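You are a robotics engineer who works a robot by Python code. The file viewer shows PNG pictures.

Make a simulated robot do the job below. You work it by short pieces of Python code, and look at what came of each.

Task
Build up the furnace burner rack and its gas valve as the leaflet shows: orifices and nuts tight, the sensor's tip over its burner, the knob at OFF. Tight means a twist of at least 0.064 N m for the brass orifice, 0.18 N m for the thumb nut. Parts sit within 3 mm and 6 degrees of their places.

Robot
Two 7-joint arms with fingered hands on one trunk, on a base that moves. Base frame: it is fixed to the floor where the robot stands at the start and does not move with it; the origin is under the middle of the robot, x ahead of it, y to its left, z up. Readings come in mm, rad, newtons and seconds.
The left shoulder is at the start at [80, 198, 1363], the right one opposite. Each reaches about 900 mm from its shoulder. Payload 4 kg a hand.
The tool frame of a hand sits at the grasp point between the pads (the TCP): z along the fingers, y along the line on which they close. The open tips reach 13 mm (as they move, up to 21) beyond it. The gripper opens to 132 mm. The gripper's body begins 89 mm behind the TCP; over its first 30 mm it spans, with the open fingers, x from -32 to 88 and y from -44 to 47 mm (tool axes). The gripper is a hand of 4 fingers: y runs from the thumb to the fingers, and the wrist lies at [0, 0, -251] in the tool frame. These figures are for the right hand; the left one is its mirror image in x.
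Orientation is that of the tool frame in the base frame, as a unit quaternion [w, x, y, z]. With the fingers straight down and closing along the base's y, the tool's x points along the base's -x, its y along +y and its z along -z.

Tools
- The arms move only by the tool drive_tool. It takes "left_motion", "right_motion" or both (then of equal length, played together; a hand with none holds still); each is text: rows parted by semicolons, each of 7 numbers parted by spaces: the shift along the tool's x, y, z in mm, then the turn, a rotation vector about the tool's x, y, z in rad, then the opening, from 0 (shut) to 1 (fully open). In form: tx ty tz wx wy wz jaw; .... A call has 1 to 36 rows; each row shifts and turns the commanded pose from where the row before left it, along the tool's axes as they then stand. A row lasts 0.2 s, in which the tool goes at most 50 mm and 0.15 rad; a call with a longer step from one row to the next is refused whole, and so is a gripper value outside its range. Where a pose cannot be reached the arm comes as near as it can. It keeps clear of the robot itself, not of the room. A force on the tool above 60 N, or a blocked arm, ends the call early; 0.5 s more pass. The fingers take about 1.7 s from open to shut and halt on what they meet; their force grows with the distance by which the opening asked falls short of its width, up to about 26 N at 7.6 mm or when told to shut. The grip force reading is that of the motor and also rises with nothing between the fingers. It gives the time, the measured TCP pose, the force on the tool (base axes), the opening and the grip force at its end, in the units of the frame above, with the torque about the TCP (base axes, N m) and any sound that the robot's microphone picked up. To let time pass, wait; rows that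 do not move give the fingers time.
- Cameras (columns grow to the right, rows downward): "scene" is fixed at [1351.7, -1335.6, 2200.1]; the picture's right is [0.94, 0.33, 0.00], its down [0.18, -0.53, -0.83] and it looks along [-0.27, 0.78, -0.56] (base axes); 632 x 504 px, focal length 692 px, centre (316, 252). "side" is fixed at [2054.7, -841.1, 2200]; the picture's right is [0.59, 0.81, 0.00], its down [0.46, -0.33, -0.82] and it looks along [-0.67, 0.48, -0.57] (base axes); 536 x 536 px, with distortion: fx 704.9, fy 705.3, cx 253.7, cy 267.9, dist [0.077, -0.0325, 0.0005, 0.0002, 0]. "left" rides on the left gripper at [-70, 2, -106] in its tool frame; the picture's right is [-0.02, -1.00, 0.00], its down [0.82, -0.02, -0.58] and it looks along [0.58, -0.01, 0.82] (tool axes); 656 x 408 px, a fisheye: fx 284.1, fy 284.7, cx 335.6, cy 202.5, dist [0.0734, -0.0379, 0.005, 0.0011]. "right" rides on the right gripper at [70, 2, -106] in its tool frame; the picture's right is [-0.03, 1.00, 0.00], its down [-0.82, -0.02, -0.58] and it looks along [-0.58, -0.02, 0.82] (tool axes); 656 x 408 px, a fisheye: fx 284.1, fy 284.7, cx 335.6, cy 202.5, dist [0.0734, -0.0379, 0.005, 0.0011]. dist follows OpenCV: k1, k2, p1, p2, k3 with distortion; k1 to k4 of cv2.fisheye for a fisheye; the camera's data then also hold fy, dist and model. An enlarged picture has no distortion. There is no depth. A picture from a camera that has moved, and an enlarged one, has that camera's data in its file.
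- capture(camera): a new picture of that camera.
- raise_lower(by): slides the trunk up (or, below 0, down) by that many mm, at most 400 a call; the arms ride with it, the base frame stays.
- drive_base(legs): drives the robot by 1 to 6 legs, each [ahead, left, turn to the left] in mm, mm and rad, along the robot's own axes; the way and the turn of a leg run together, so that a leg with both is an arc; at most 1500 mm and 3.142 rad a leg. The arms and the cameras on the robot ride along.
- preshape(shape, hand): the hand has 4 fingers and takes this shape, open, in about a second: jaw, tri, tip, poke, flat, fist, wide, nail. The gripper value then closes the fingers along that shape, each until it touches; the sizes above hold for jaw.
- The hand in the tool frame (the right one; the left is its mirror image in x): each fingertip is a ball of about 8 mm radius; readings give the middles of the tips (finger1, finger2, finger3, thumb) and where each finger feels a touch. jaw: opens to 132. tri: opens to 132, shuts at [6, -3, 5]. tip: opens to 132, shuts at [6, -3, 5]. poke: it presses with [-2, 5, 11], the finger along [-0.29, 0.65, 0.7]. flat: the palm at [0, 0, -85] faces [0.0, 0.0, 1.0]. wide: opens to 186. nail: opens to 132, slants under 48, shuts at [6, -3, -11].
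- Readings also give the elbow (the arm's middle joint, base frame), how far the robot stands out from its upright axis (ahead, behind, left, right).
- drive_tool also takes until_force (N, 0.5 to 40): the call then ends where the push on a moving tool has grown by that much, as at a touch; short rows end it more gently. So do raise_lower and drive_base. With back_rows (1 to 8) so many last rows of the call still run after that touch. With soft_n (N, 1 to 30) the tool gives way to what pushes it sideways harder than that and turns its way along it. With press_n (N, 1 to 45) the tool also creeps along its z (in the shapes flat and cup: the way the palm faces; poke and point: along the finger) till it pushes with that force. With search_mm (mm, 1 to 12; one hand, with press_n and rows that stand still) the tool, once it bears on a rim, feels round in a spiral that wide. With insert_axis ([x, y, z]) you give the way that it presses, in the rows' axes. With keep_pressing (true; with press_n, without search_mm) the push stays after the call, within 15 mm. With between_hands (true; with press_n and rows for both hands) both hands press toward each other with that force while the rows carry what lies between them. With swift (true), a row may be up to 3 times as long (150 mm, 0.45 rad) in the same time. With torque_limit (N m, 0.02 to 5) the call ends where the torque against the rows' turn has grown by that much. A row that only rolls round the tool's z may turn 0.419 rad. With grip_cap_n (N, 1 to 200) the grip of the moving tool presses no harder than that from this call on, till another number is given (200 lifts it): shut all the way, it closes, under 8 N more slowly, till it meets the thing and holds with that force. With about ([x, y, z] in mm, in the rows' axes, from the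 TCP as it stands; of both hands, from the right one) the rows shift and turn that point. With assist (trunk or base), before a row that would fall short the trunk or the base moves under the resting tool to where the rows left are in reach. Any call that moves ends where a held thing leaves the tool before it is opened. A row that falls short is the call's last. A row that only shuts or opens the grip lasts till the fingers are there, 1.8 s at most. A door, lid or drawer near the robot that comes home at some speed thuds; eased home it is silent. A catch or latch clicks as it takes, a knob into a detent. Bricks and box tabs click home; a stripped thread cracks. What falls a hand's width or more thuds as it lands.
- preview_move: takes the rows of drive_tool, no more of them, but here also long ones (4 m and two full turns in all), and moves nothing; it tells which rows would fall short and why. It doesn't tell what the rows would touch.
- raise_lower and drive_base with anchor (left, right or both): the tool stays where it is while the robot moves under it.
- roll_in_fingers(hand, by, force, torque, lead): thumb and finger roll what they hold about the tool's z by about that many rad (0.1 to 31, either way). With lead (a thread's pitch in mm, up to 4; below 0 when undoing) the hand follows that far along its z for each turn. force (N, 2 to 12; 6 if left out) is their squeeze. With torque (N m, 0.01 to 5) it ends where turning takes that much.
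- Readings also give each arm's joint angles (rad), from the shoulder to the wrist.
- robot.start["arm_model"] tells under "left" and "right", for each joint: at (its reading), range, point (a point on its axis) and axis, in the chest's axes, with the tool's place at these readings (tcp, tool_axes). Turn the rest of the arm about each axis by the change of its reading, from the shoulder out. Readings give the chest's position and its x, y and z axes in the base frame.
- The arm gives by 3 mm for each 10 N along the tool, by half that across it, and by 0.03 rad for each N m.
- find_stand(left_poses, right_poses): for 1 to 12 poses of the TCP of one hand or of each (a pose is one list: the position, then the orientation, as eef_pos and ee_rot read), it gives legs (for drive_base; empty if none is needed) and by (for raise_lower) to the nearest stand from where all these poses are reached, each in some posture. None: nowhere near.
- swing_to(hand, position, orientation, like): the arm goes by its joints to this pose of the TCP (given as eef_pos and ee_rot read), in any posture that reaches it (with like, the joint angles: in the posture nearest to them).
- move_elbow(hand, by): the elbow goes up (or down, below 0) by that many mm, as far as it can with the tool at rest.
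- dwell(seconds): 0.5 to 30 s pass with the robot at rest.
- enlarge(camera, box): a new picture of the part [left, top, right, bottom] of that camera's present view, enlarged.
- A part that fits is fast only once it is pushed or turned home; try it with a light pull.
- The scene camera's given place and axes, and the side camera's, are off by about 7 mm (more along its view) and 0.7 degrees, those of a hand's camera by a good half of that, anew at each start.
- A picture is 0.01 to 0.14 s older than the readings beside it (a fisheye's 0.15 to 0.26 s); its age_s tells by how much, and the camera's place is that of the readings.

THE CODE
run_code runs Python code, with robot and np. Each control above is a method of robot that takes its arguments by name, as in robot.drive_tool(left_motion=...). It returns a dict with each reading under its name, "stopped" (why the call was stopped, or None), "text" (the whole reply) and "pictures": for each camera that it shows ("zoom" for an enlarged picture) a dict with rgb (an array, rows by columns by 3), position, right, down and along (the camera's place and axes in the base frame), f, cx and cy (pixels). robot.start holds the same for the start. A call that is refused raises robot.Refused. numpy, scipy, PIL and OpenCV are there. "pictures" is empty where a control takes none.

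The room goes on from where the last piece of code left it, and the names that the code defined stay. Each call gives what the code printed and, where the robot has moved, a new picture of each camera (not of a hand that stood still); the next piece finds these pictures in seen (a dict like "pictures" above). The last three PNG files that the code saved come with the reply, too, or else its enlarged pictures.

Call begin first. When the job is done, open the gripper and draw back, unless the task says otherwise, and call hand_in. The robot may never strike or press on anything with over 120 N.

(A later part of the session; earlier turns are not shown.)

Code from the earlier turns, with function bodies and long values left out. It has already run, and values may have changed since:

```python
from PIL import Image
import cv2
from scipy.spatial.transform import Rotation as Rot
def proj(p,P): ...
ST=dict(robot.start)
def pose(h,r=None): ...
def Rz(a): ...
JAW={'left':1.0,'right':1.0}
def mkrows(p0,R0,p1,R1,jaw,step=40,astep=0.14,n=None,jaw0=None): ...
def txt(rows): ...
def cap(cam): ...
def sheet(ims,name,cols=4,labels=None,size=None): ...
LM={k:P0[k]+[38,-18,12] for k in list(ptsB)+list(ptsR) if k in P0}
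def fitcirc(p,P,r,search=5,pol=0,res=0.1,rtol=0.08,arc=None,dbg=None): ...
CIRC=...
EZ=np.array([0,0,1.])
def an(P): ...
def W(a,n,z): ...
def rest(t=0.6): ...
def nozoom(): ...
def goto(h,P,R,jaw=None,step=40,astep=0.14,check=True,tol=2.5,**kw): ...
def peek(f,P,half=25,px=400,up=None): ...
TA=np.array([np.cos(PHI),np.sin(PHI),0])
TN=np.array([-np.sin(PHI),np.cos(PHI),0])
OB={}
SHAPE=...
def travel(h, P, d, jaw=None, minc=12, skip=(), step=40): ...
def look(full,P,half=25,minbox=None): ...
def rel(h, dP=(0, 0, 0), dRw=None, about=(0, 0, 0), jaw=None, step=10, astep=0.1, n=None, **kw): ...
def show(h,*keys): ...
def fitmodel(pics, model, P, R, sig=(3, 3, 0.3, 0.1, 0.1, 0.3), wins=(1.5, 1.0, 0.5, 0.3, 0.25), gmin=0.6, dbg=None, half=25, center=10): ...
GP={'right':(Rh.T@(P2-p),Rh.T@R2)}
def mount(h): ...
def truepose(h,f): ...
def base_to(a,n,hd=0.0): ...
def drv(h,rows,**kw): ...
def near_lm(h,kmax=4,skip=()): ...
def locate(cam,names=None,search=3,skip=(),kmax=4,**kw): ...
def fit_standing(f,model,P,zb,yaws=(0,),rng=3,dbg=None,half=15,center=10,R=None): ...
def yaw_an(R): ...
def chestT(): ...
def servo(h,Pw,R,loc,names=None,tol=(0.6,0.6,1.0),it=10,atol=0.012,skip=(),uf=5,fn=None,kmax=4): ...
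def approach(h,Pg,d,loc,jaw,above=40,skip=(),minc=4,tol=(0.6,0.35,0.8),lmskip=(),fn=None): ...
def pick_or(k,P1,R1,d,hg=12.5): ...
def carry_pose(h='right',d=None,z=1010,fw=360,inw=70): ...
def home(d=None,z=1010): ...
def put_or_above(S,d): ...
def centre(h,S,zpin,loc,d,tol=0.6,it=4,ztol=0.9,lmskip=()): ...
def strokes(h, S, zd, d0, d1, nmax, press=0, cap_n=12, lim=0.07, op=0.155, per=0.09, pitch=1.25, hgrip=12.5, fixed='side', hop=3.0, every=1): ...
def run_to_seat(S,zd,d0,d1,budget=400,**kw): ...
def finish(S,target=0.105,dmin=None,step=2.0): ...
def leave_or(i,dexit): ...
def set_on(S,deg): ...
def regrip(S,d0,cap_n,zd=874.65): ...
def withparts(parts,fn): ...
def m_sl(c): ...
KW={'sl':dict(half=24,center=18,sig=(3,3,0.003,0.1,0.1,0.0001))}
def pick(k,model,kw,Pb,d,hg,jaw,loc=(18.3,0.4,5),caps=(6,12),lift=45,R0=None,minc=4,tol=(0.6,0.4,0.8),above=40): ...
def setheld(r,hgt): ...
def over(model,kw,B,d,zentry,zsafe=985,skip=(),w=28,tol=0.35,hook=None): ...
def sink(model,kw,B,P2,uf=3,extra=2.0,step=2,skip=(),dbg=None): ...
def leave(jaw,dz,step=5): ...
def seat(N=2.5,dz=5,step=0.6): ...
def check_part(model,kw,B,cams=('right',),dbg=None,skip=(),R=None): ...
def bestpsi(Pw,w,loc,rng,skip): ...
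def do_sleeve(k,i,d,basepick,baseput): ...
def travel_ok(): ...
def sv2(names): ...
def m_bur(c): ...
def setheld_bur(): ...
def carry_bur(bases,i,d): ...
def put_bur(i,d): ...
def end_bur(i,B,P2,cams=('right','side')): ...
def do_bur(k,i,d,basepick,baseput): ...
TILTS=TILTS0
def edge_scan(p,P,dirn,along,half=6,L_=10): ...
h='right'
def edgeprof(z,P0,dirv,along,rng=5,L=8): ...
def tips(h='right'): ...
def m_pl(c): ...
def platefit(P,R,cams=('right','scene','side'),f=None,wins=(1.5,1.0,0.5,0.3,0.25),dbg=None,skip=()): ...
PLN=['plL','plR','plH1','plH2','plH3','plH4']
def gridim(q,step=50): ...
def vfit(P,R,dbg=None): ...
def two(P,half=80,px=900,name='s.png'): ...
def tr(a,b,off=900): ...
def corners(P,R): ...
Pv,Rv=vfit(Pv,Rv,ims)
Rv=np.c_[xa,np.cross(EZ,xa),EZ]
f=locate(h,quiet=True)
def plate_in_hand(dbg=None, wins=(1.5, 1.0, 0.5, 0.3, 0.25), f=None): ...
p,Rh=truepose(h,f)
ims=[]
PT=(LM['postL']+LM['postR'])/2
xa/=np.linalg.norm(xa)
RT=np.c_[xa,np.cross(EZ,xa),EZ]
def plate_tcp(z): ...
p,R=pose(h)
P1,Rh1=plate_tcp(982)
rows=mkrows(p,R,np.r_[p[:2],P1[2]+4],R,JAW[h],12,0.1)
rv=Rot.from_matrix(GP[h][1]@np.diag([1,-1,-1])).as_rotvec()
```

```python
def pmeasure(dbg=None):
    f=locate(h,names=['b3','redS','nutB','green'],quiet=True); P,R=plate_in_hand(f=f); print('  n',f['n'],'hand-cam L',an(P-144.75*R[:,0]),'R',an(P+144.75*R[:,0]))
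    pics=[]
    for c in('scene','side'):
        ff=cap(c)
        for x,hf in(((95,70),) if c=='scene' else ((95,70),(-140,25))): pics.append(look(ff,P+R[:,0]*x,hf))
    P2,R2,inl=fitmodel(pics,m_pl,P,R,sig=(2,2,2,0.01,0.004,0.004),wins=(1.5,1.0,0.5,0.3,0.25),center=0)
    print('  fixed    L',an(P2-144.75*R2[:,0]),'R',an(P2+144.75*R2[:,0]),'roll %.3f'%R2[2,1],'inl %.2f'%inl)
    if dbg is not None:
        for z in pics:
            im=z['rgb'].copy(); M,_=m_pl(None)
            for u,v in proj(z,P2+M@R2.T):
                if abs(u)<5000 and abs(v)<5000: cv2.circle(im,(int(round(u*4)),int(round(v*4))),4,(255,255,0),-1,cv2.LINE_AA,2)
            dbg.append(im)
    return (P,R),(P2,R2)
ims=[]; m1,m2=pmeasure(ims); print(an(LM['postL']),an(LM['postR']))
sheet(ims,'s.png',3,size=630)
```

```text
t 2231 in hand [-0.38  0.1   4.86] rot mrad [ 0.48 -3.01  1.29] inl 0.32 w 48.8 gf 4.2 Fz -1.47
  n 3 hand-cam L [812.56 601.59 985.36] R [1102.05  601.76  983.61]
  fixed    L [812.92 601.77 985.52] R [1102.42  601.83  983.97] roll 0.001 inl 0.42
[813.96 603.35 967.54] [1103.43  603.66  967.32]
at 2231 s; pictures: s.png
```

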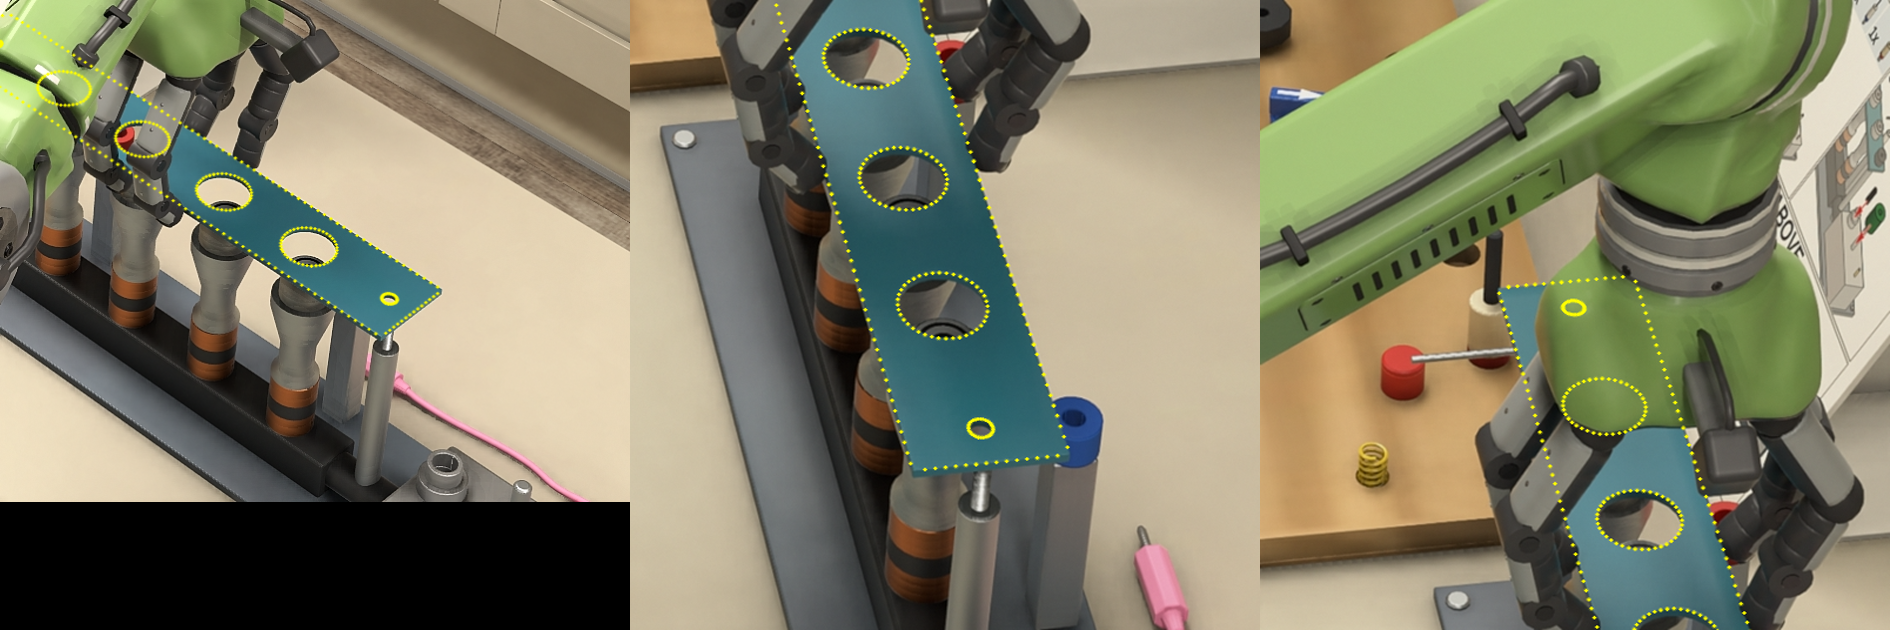

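```python
def pcorrect(ztop,g=1.0):
    P=0.3*m1[0]+0.7*m2[0]; R=m2[1]; dRv=Rot.from_matrix(RT@R.T).as_rotvec()
    e=np.r_[PT[:2],ztop]-P; e[:2]*=g; print('  correct',an(e),an(dRv)*1000)
    return rel(h,e,Rot.from_rotvec(dRv*0.8).as_matrix(),about=GP[h][0],step=2.5,until_force=1.5)
pcorrect(974.8); rest(); m1,m2=pmeasure()
for i in range(2):
    P=0.3*m1[0]+0.7*m2[0]; eL=(P-144.75*m2[1][:,0]-LM['postL'])[:2]; eR=(P+144.75*m2[1][:,0]-LM['postR'])[:2]; print(np.linalg.norm(eL),np.linalg.norm(eR))
    if max(np.linalg.norm(eL),np.linalg.norm(eR))<0.55: break
    pcorrect(974.0,0.8); rest(); m1,m2=pmeasure()
nozoom() if callable(nozoom) else None
```

```text
correct [ 1.13  1.74 -9.87] [-1.44 -5.36  0.86]
  t 2233 in hand [-0.45  0.09  4.88] rot mrad [ 1.62 -2.49  1.38] inl 0.33 w 48.8 gf 3.6 Fz -1.33
  n 2 hand-cam L [813.03 603.31 974.56] R [1102.52  603.26  972.5 ]
  fixed    L [813.74 603.31 975.1 ] R [1103.24  602.97  973.77] roll 0.000 inl 0.41
0.429650463636066 0.764257161302108
  correct [ 0.33  0.26 -0.16] [-0.39 -4.62  2.27]
  t 2234 in hand [-0.44  0.09  4.91] rot mrad [ 0.77 -2.8   1.29] inl 0.32 w 48.8 gf 3.7 Fz -1.32
  n 2 hand-cam L [813.24 603.56 973.59] R [1102.74  603.54  974.01]
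  fixed    L [813.83 603.52 974.11] R [1103.33  603.36  974.68] roll -0.007 inl 0.39
0.3647376421254489 0.38504047507564687
at 2234 s; pictures: scene, right, side, n.png
```

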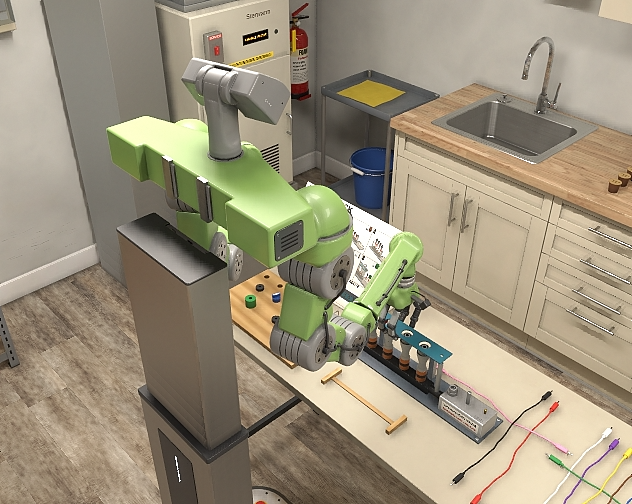

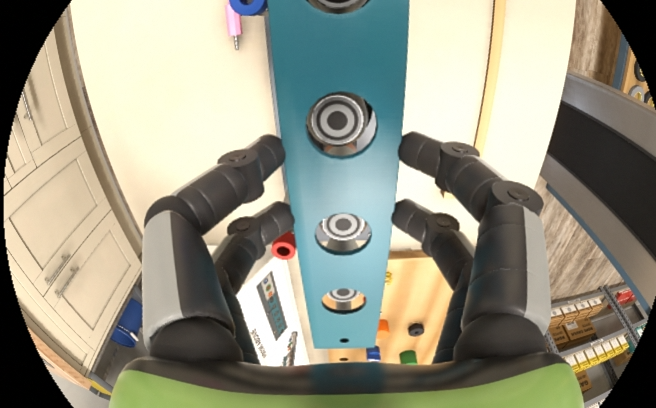

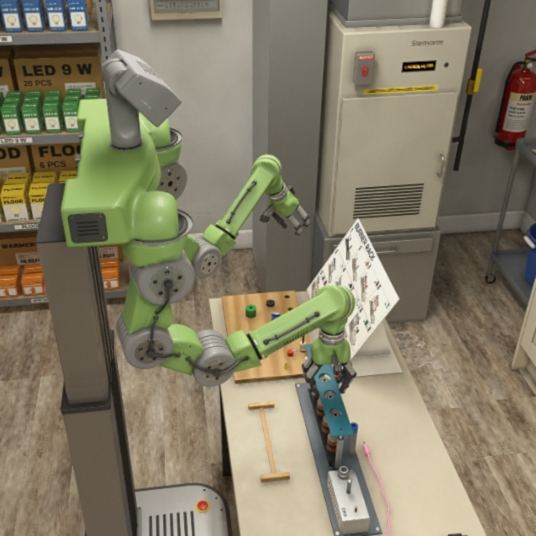

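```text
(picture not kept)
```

```python
g0=GP[h][0].copy(); R0=GP[h][1].copy(); okk=True
for dz in(4.5,3,3,5):
    r=rel(h,[0,0,-dz],step=1.0,until_force=2.0); rest(); m1,m2=pmeasure(); print('   F',an(ST['right_mean force']),an(ST['right_ft_torque']))
    d=Rot.from_matrix(GP[h][1]@R0.T).as_rotvec()
    if r['stopped'] or abs(d[1])>0.008 or abs(d[0])>0.04 or abs(GP[h][0][2]-g0[2])>0.8: okk=False; print('CHECK',d); break
two(W(1030,603,960),100)
```

```text
t 2236 in hand [-0.46  0.08  4.9 ] rot mrad [-1.21 -2.66  1.19] inl 0.33 w 48.8 gf 4.1 Fz -1.52
  n 2 hand-cam L [814.17 604.03 969.28] R [1103.67  604.15  970.19]
  fixed    L [814.55 604.02 969.61] R [1104.05  604.06  970.01] roll -0.006 inl 0.41
   F [-0.13  0.03 -1.52] [-0.    0.02 -0.02]
  t 2238 in hand [-0.32  0.11  4.9 ] rot mrad [ 0.78 -5.55  0.78] inl 0.35 w 48.8 gf 4.2 Fz -1.44
  n 2 hand-cam L [813.59 604.43 966.73] R [1103.09  604.56  966.08]
  fixed    L [813.98 604.36 967.09] R [1103.48  604.35  967.03] roll -0.006 inl 0.42
   F [ 0.17 -0.18 -1.44] [ 0.03  0.01 -0.05]
  t 2239 in hand [-0.35  0.13  4.96] rot mrad [ 4.32 -3.36  0.87] inl 0.33 w 48.8 gf 4.2 Fz -1.29
  n 2 hand-cam L [813.88 604.37 963.3 ] R [1103.38  604.62  963.69]
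  fixed    L [814.16 604.29 963.76] R [1103.66  604.52  964.14] roll -0.006 inl 0.39
   F [ 0.16  0.21 -1.29] [ 0.03  0.01 -0.03]
  t 2241 in hand [-0.24  0.11  5.  ] rot mrad [ 3.24 -2.21  0.56] inl 0.28 w 48.8 gf 3.8 Fz -1.69
  n 2 hand-cam L [814.72 603.9  958.49] R [1104.22  604.34  959.6 ]
  fixed    L [814.82 603.69 958.86] R [1104.32  604.05  959.94] roll -0.003 inl 0.34
   F [-0.15 -0.21 -1.69] [-0.02 -0.03 -0.01]
at 2241 s; pictures: scene, right, side, s.png
```

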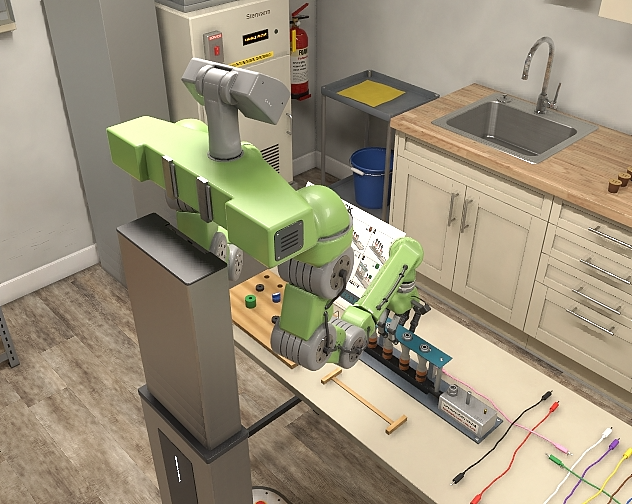

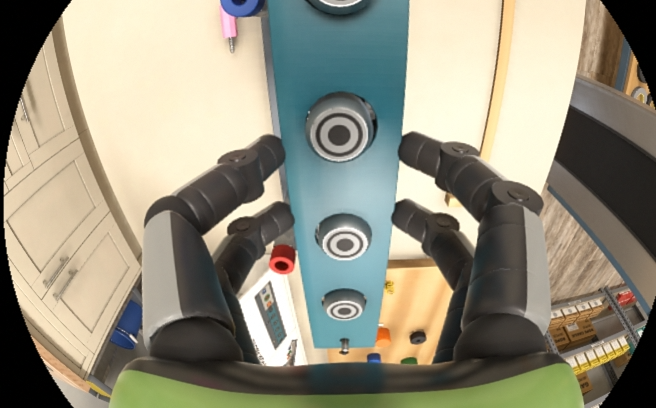

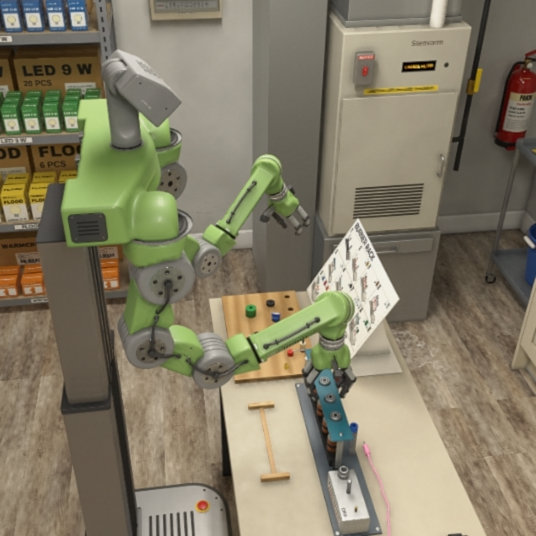

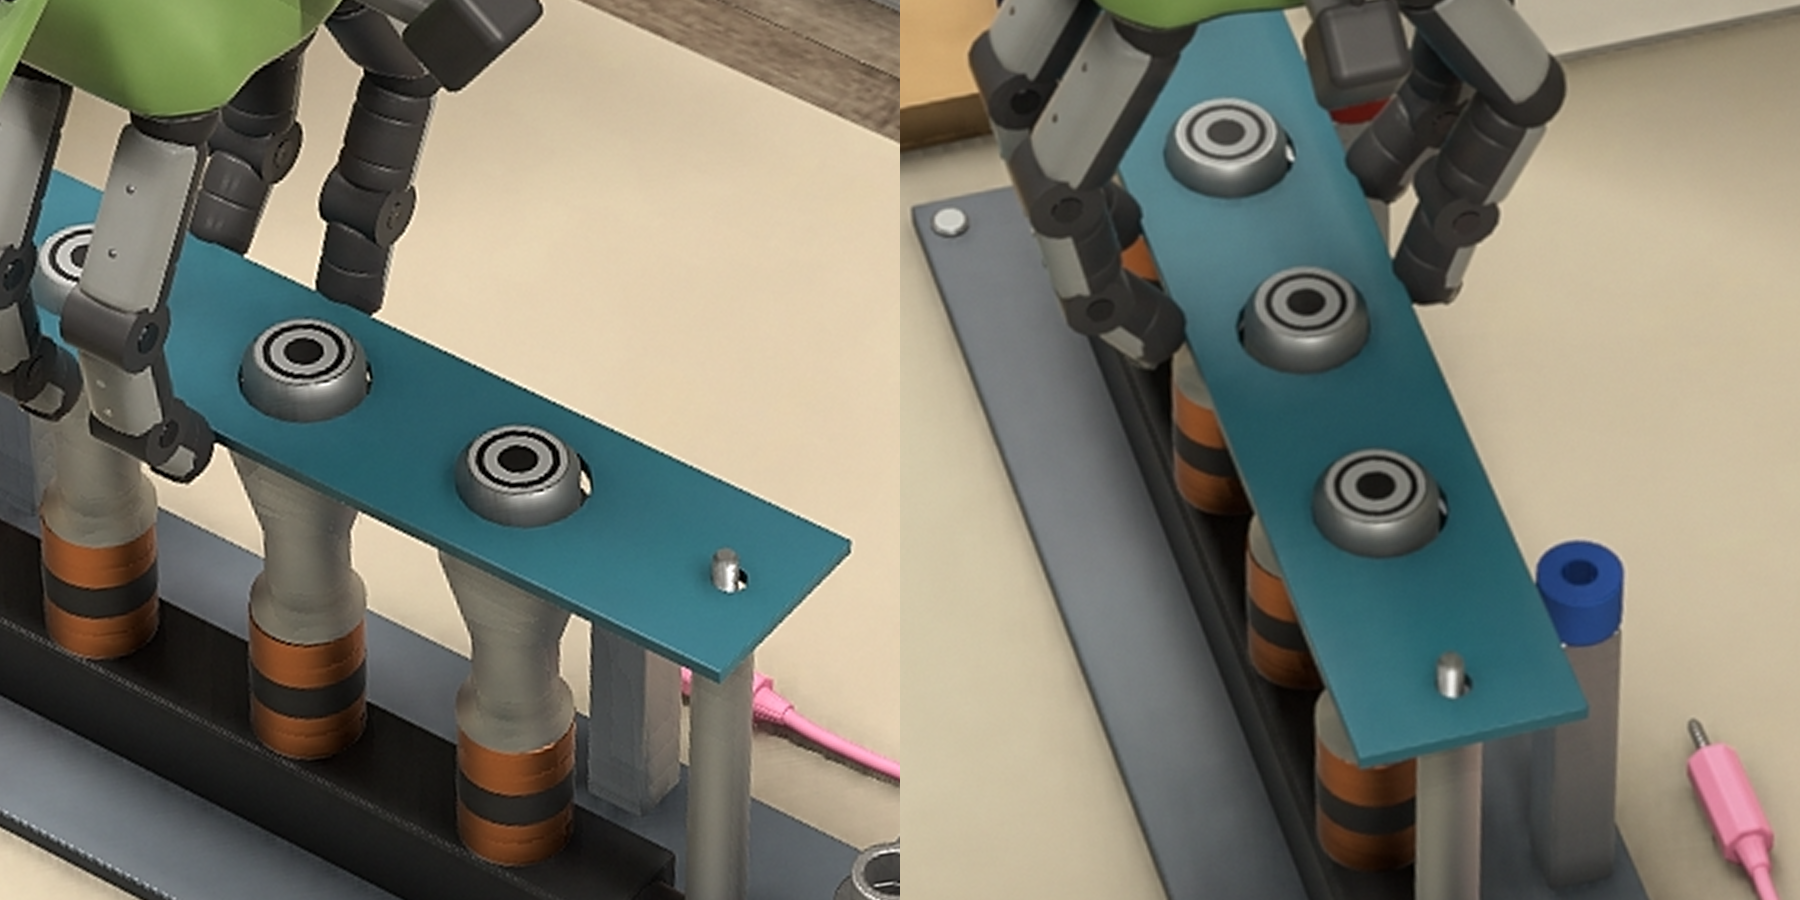

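```python
r=rel(h,-0.6*TA-0.35*TN+[0,0,-5.2],step=1.0,until_force=1.5); rest(); m1,m2=pmeasure(); print('   F',an(ST['right_mean force']))
for i in range(4):
    if ST['right_mean force'][2]>-0.4: break
    rel(h,[0,0,-0.6],step=0.6); rest(); print('   F',an(ST['right_mean force']))
m1,m2=pmeasure()
if m2[0][2]<954.2:
    drv(h,[[0,0,0,0,0,0,0.42]]*2); rest(); drv(h,[[0,0,0,0,0,0,0.5]]*2); rest()
    r=rel(h,[0,0,70],step=5,until_force=2); rest()
two(W(960,603,950),170)
```

```text
t 2243 in hand [-0.3   0.1   5.15] rot mrad [ 0.26 -4.92  0.71] inl 0.26 w 48.8 gf 4.3 Fz -1.34
  n 2 hand-cam L [813.74 603.44 952.93] R [1103.24  604.68  952.54]
  fixed    L [814.1  602.83 953.8 ] R [1103.6   603.49  953.9 ] roll -0.004 inl 0.31
   F [ 0.1   0.23 -1.34]
   F [ 0.05  0.09 -1.55]
   F [ 0.25  0.27 -0.95]
   F [-0.17  0.15 -0.59]
   F [0.86 0.67 1.08]
  t 2248 in hand [-0.13 -0.02  4.66] rot mrad [ 0.19 -7.49  0.27] inl 0.25 w 48.8 gf 3.9 Fz 1.08
  n 2 hand-cam L [813.25 603.41 951.71] R [1102.75  604.62  950.57]
  fixed    L [813.58 602.59 952.57] R [1103.07  603.81  951.76] roll -0.004 inl 0.30
at 2255 s; pictures: scene, right, side, s.png
```

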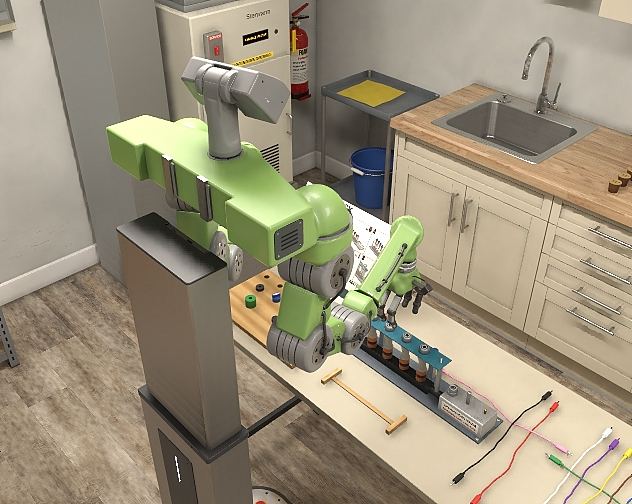

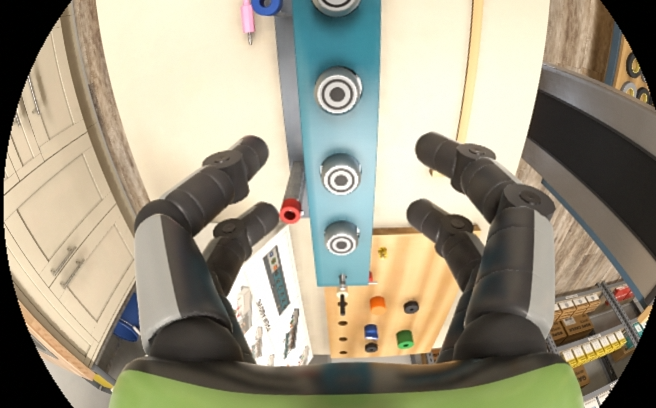

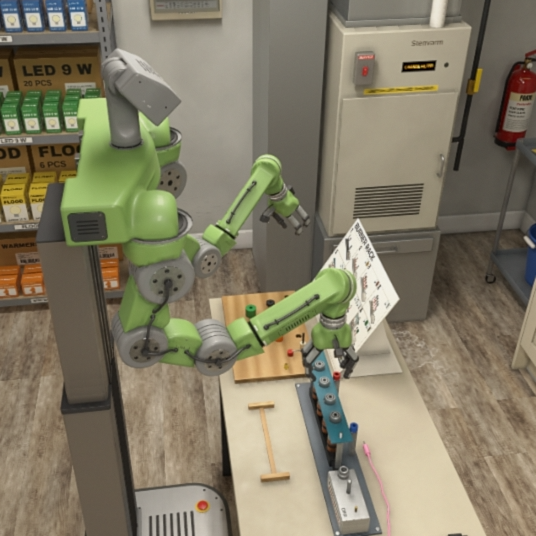

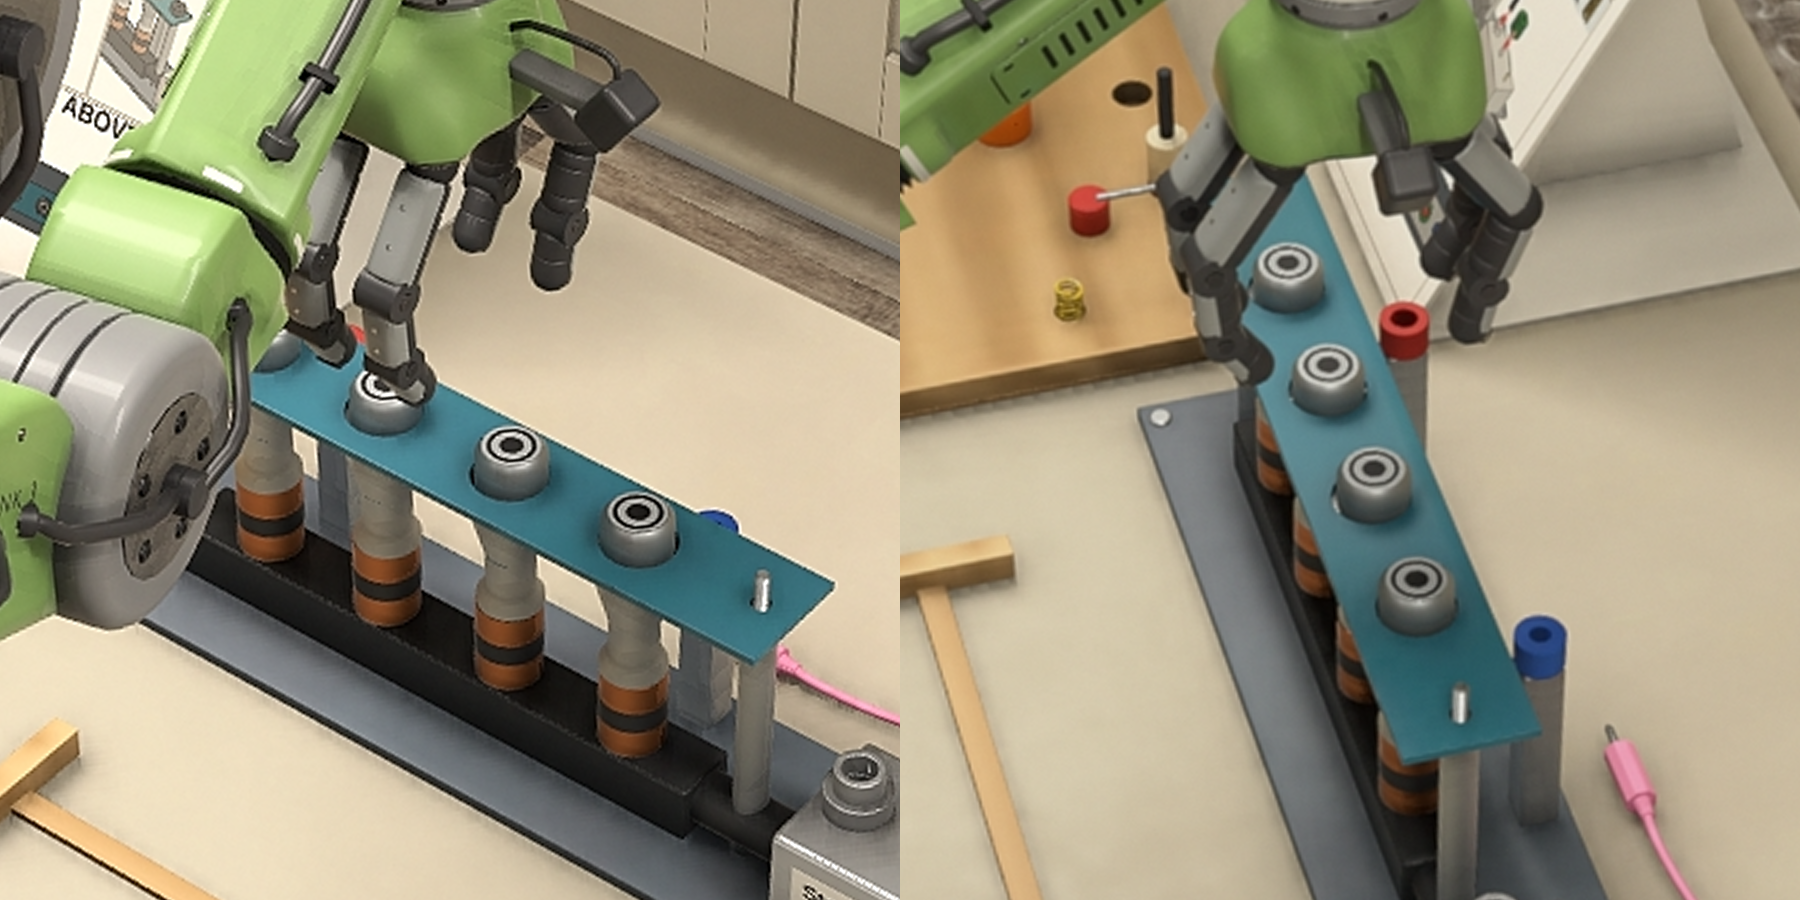

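```python
f=locate(h,names=['redS','blueS','postL','nutB','green'],quiet=True); print(f['n'])
ims=[]; PP,RP=platefit(np.r_[PT[:2],952.5],RT,f=f,dbg=ims)
for k in('b1','b2','b3','b4'):
    out=[]
    for c,ff in(('right',f),('scene',cap('scene')),('side',cap('side'))):
        z=look(ff,LM[k],16)
        if z is None: continue
        o=fitcirc(z,LM[k],CIRC[k][0],3,CIRC[k][1],res=0.1,rtol=0.05)
        if o is not None: out.append((c,np.round(an(o['C']-LM[k]),2),round(o['frac'],2),round(o['rms'],2)))
    print(k,out)
OB['topplate']=[('b',798,1119,577,630,948,953)]
```

```text
4
  plate [958.32 603.44 951.99] rot(mrad) [-1.81  0.69  1.35] L [813.57 603.24 952.09] R [1103.07  603.63  951.89] inl 0.30
b1 [('right', array([0.07, 0.01, 0.  ]), np.float64(1.0), np.float64(0.03)), ('scene', array([ 2.96, -1.53,  0.  ]), np.float64(0.49), np.float64(0.23)), ('side', array([ 0.03, -0.05,  0.  ]), np.float64(1.0), np.float64(0.05))]
b2 [('right', array([-0.14,  0.05,  0.  ]), np.float64(1.0), np.float64(0.03)), ('scene', array([-0.21,  0.51,  0.  ]), np.float64(0.6), np.float64(0.15)), ('side', array([-0.17,  0.08,  0.  ]), np.float64(1.0), np.float64(0.05))]
b3 [('right', array([-0.03, -0.71,  0.  ]), np.float64(1.0), np.float64(0.03)), ('scene', array([-0.15, -0.58,  0.  ]), np.float64(0.9), np.float64(0.07)), ('side', array([-0.05, -0.65,  0.  ]), np.float64(1.0), np.float64(0.05))]
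b4 [('scene', array([0.01, 0.09, 0.  ]), np.float64(0.78), np.float64(0.06)), ('side', array([ 0.09, -0.02,  0.  ]), np.float64(1.0), np.float64(0.04))]
at 2255 s; pictures: 6422_zoom.png, 6425_zoom.png, 6426_zoom.png
```

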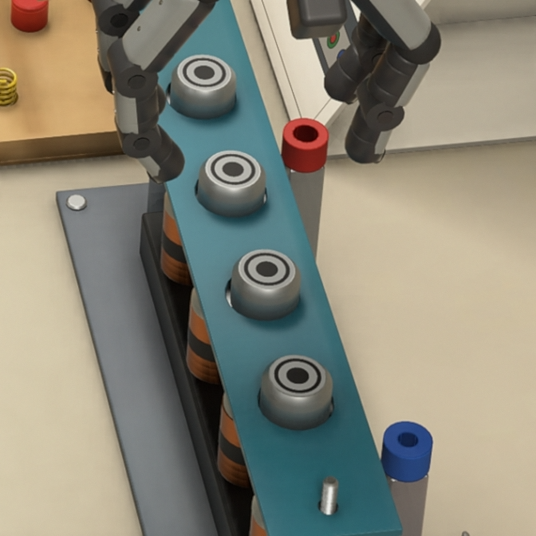

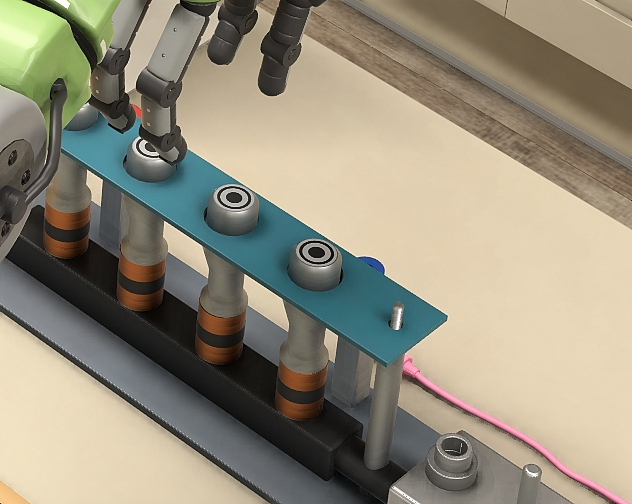

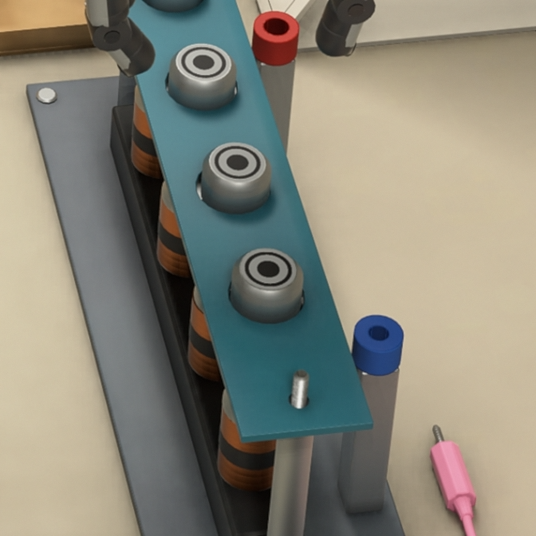

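```python
LM['b2']=LM['b2']+W(-0.15,0.06,0)-W(0,0,0); LM['b3']=LM['b3']+W(-0.05,-0.67,0)-W(0,0,0)
import os; print([x for x in os.listdir('.') if 'zoom' not in x and not x[0].isdigit()][:50])
home(90,1040)
def leafview(p,a0,a1,z0,z1,res=0.25):
    A_=np.arange(a0,a1,res); S_=np.arange((z1-820)/0.866,(z0-820)/0.866,-res); AA,SS=np.meshgrid(A_,S_)
    X=W(0,0,0)+AA.ravel()[:,None]*TA+(678+SS.ravel()*0.5)[:,None]*TN+(820+SS.ravel()*0.866)[:,None]*EZ
    uv=proj(p,X).astype(np.float32); return cv2.remap(p['rgb'],uv[:,0].reshape(AA.shape),uv[:,1].reshape(AA.shape),cv2.INTER_CUBIC)
nozoom()
```

```text
['now.json', '.link', 'r.png', '.new', 'a.png', '.mark', 'c.png', 's.png', '.shown', 'n.png', 'printed.txt', 'pics', 'b.png']
at 2256 s; pictures: scene, right, side, n.png
```

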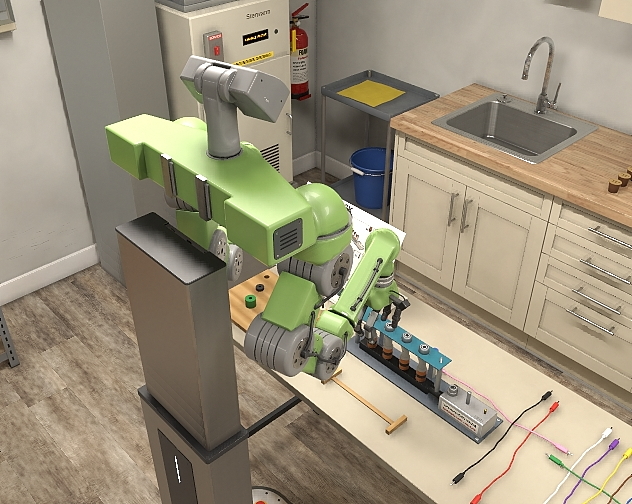

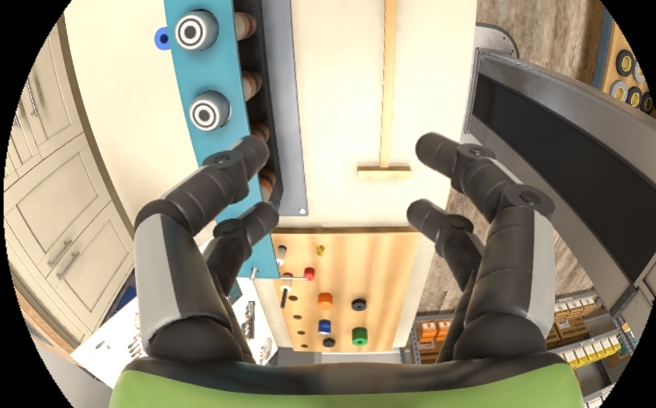

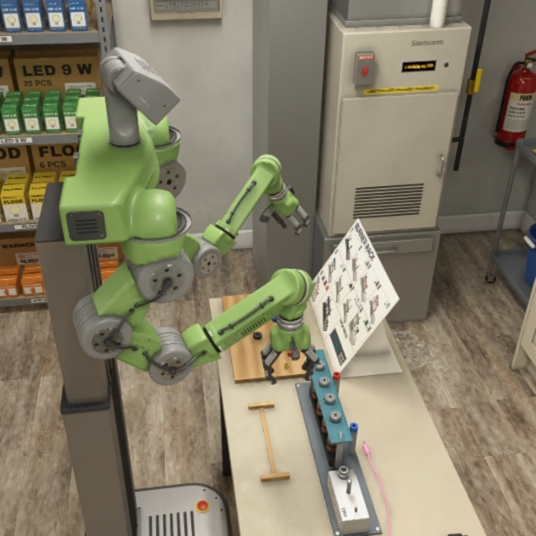

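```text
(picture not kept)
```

```python
base_to(720,65); base_to(520,65)
travel(h,W(600,440,1010),0,minc=10); rest()
f=locate(h,quiet=True); print(f['n'],near_lm(h,6),ST['right_joint angles'])
Image.fromarray(f['rgb']).resize((1312,816),Image.BICUBIC).save('r.png')
```

```text
base [717.51  67.37   0.  ] -0.005 None
  base [524.49  63.38   0.  ] 0.005 None
  travel err [ 1.43 -2.43  1.3 ]
1 ['nutB'] [-0.374, -0.642, 1.222, 1.407, 2.058, 2.625, 0.866]
at 2264 s; pictures: scene, right, left, side, r.png
```

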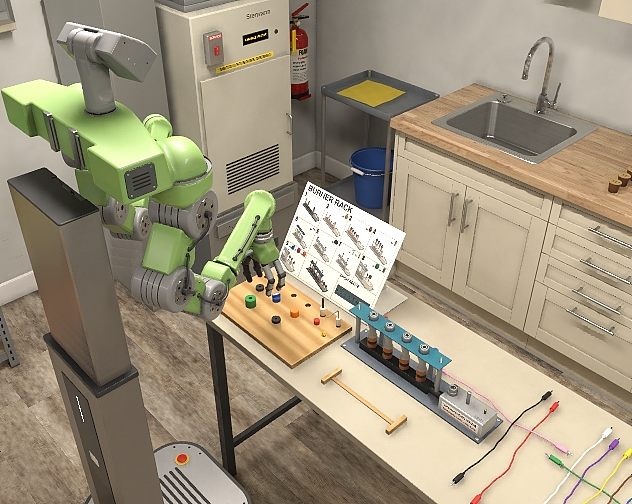

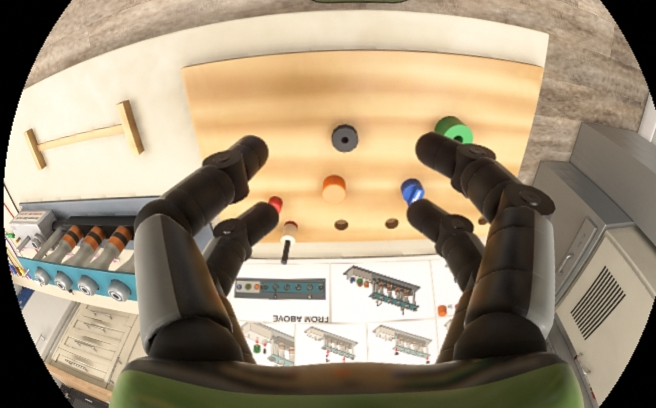

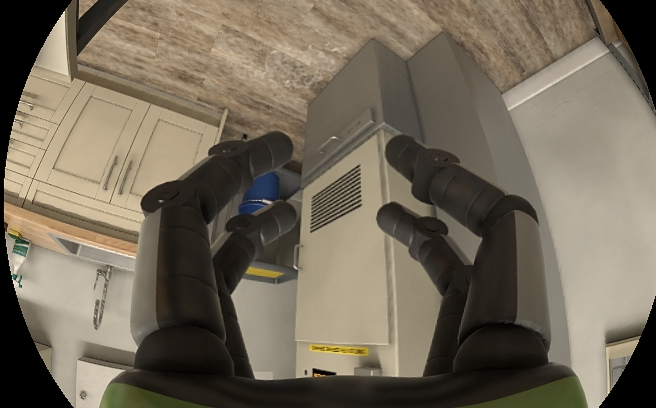

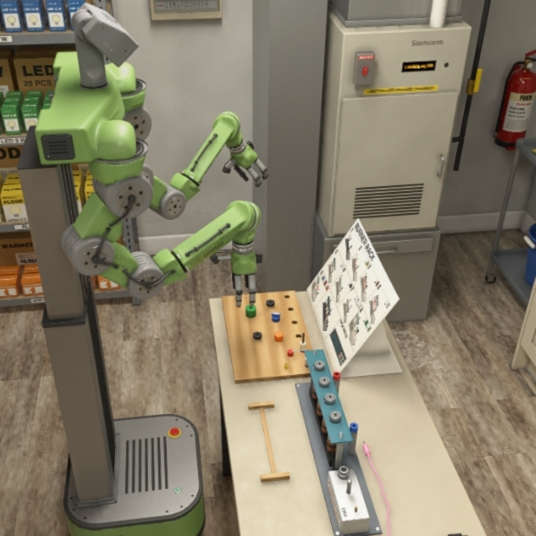

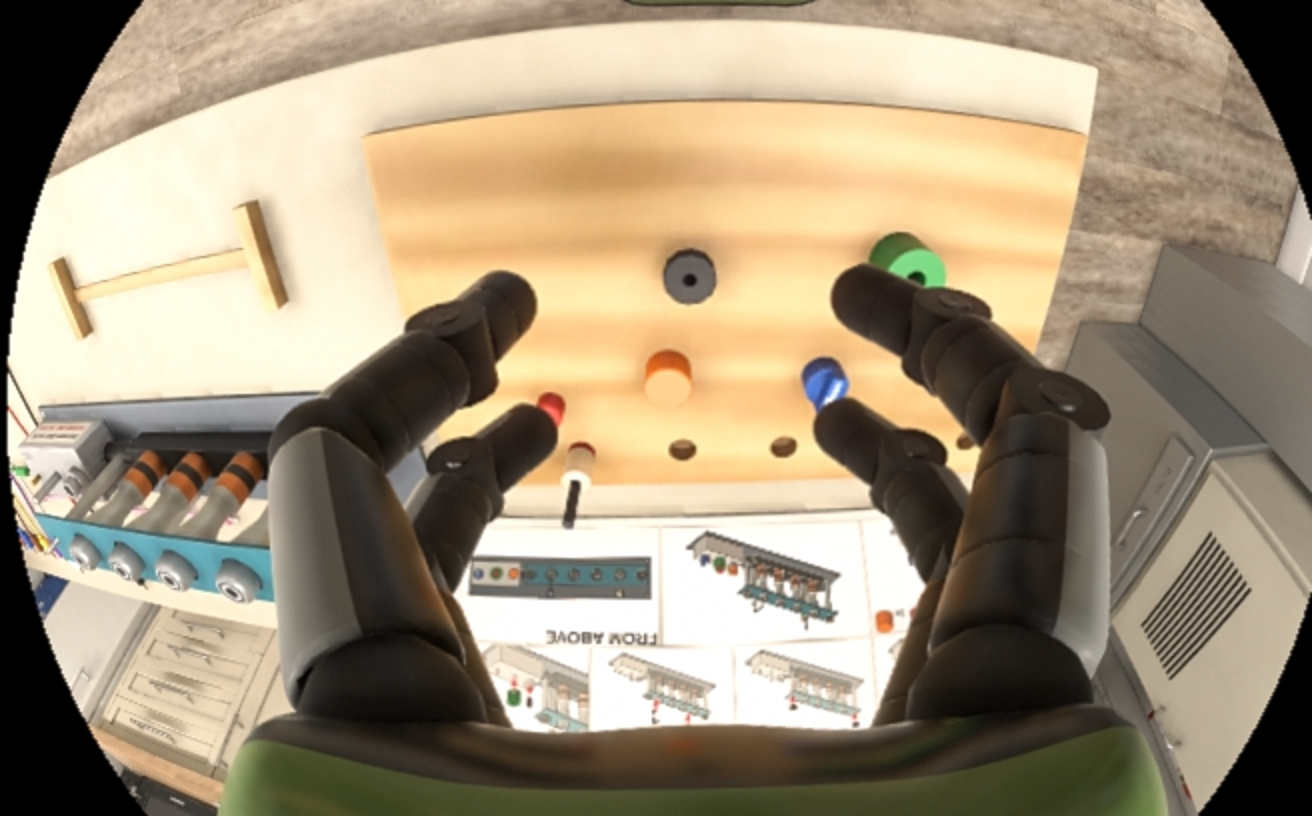

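```python
fs=cap('scene')
def leafpt(a,z): return W(a,678+(z-820)*0.577,z)
out=np.zeros((1228,1760,3),np.uint8)
tiles=[]
for a0,a1 in((350,570),(570,790)):
    col=[]
    for z0,z1 in((953,1086),(820,953)):
        z=look(fs,leafpt((a0+a1)/2,(z0+z1)/2),135); col.append(leafview(z,a0,a1,z0,z1))
    tiles.append(np.concatenate(col,0))
Image.fromarray(np.concatenate(tiles,1)).save('s.png')
```

```text
at 2264 s; pictures: s.png
```

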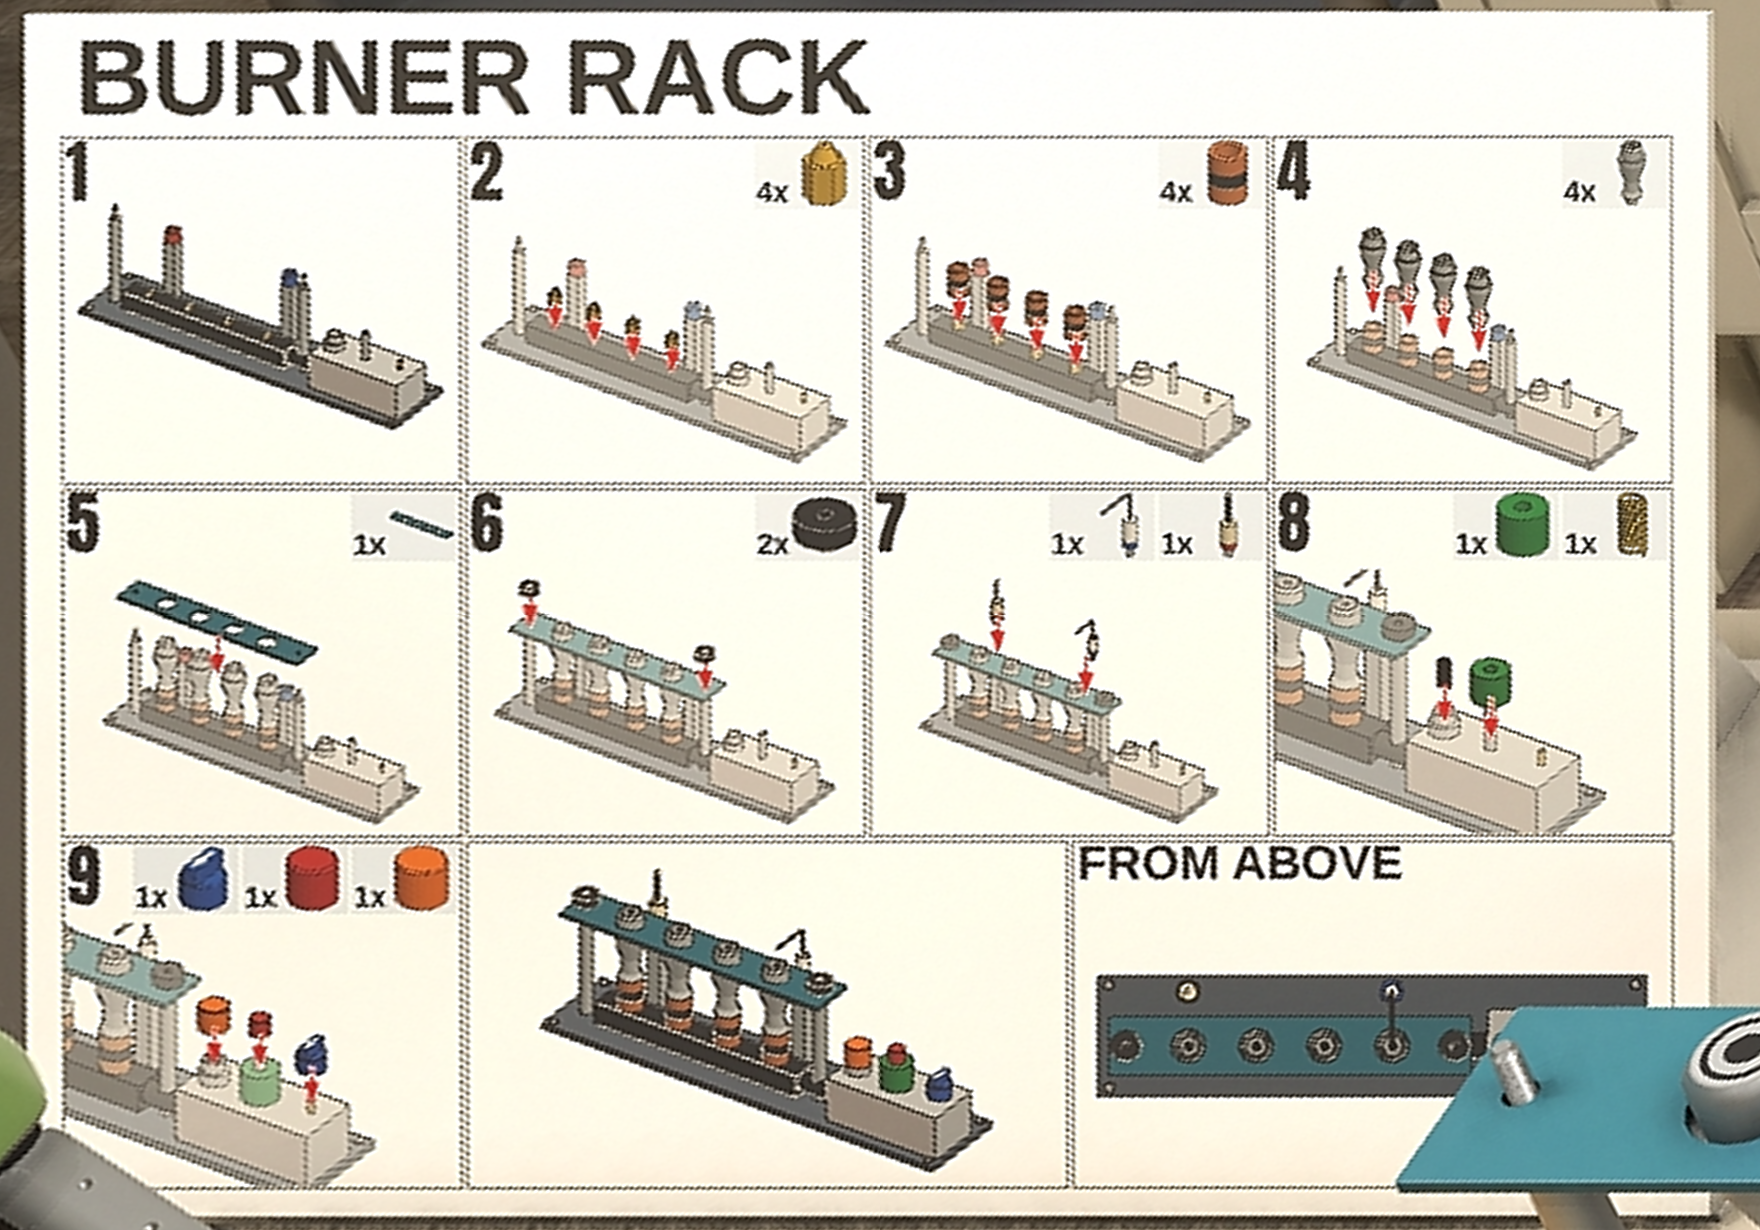

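```python
print(SHAPE, KW, TILTS, {k:CIRC[k] for k in('nutA','nutB','green','postL','reg','b1')}, an(LM['nutA']),an(LM['nutB']),an(LM['green']))
ims=[peek(f,LM['nutB']-[0,0,7],24,600,up=TN)['rgb']]+[peek(cap(c),LM[k]-[0,0,7],24,600)['rgb'] for c in('scene','side') for k in('nutB','nutA')]+[peek(cap('scene'),LM['postL']-[0,0,8],24,600)['rgb']]
sheet(ims,'s.png',3)
```

```text
{'or': [(8.1, 0, 16), (5, 16, 22)], 'sl': [(13.5, 0, 36)], 'bur': [(13, 0, 35), (18, 35, 59.5), (14, 59.5, 78)], 'nut': [(14, 0, 15)], 'green': [(17, 0, 28)], 'orange': [(13.5, 0, 21)], 'red': [(9, 0, 15)], 'knob': [(13.5, 0, 25)], 'spring': [(6, 0, 15)], 'ign': [(8, 0, 31), (3.2, 31, 68)], 'sen': [(7, 0, 29), (2, 29, 56)]} {'sl': {'half': 24, 'center': 18, 'sig': (3, 3, 0.003, 0.1, 0.1, 0.0001)}, 'bur': {'half': 32, 'center': 62, 'sig': (3, 3, 0.003, 0.1, 0.1, 0.0001)}} [(-0.08, -0.08), (-0.08, -0.04), (-0.08, 0), (-0.08, 0.04), (-0.08, 0.08), (-0.04, -0.08), (-0.04, -0.04), (-0.04, 0), (-0.04, 0.04), (-0.04, 0.08), (0, -0.08), (0, -0.04), (0, 0), (0, 0.04), (0, 0.08), (0.04, -0.08), (0.04, -0.04), (0.04, 0), (0.04, 0.04), (0.04, 0.08), (0.08, -0.08), (0.08, -0.04), (0.08, 0), (0.08, 0.04), (0.08, 0.08)] {'nutA': (3.5, 1), 'nutB': (3.5, 1), 'green': (5.6, 1), 'postL': (1.98, 0), 'reg': (7.05, 0), 'b1': (4.47, 1)} [444.18 542.59 851.35] [596.28 480.33 851.41] [482.22 475.23 864.37]
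at 2264 s; pictures: s.png
```

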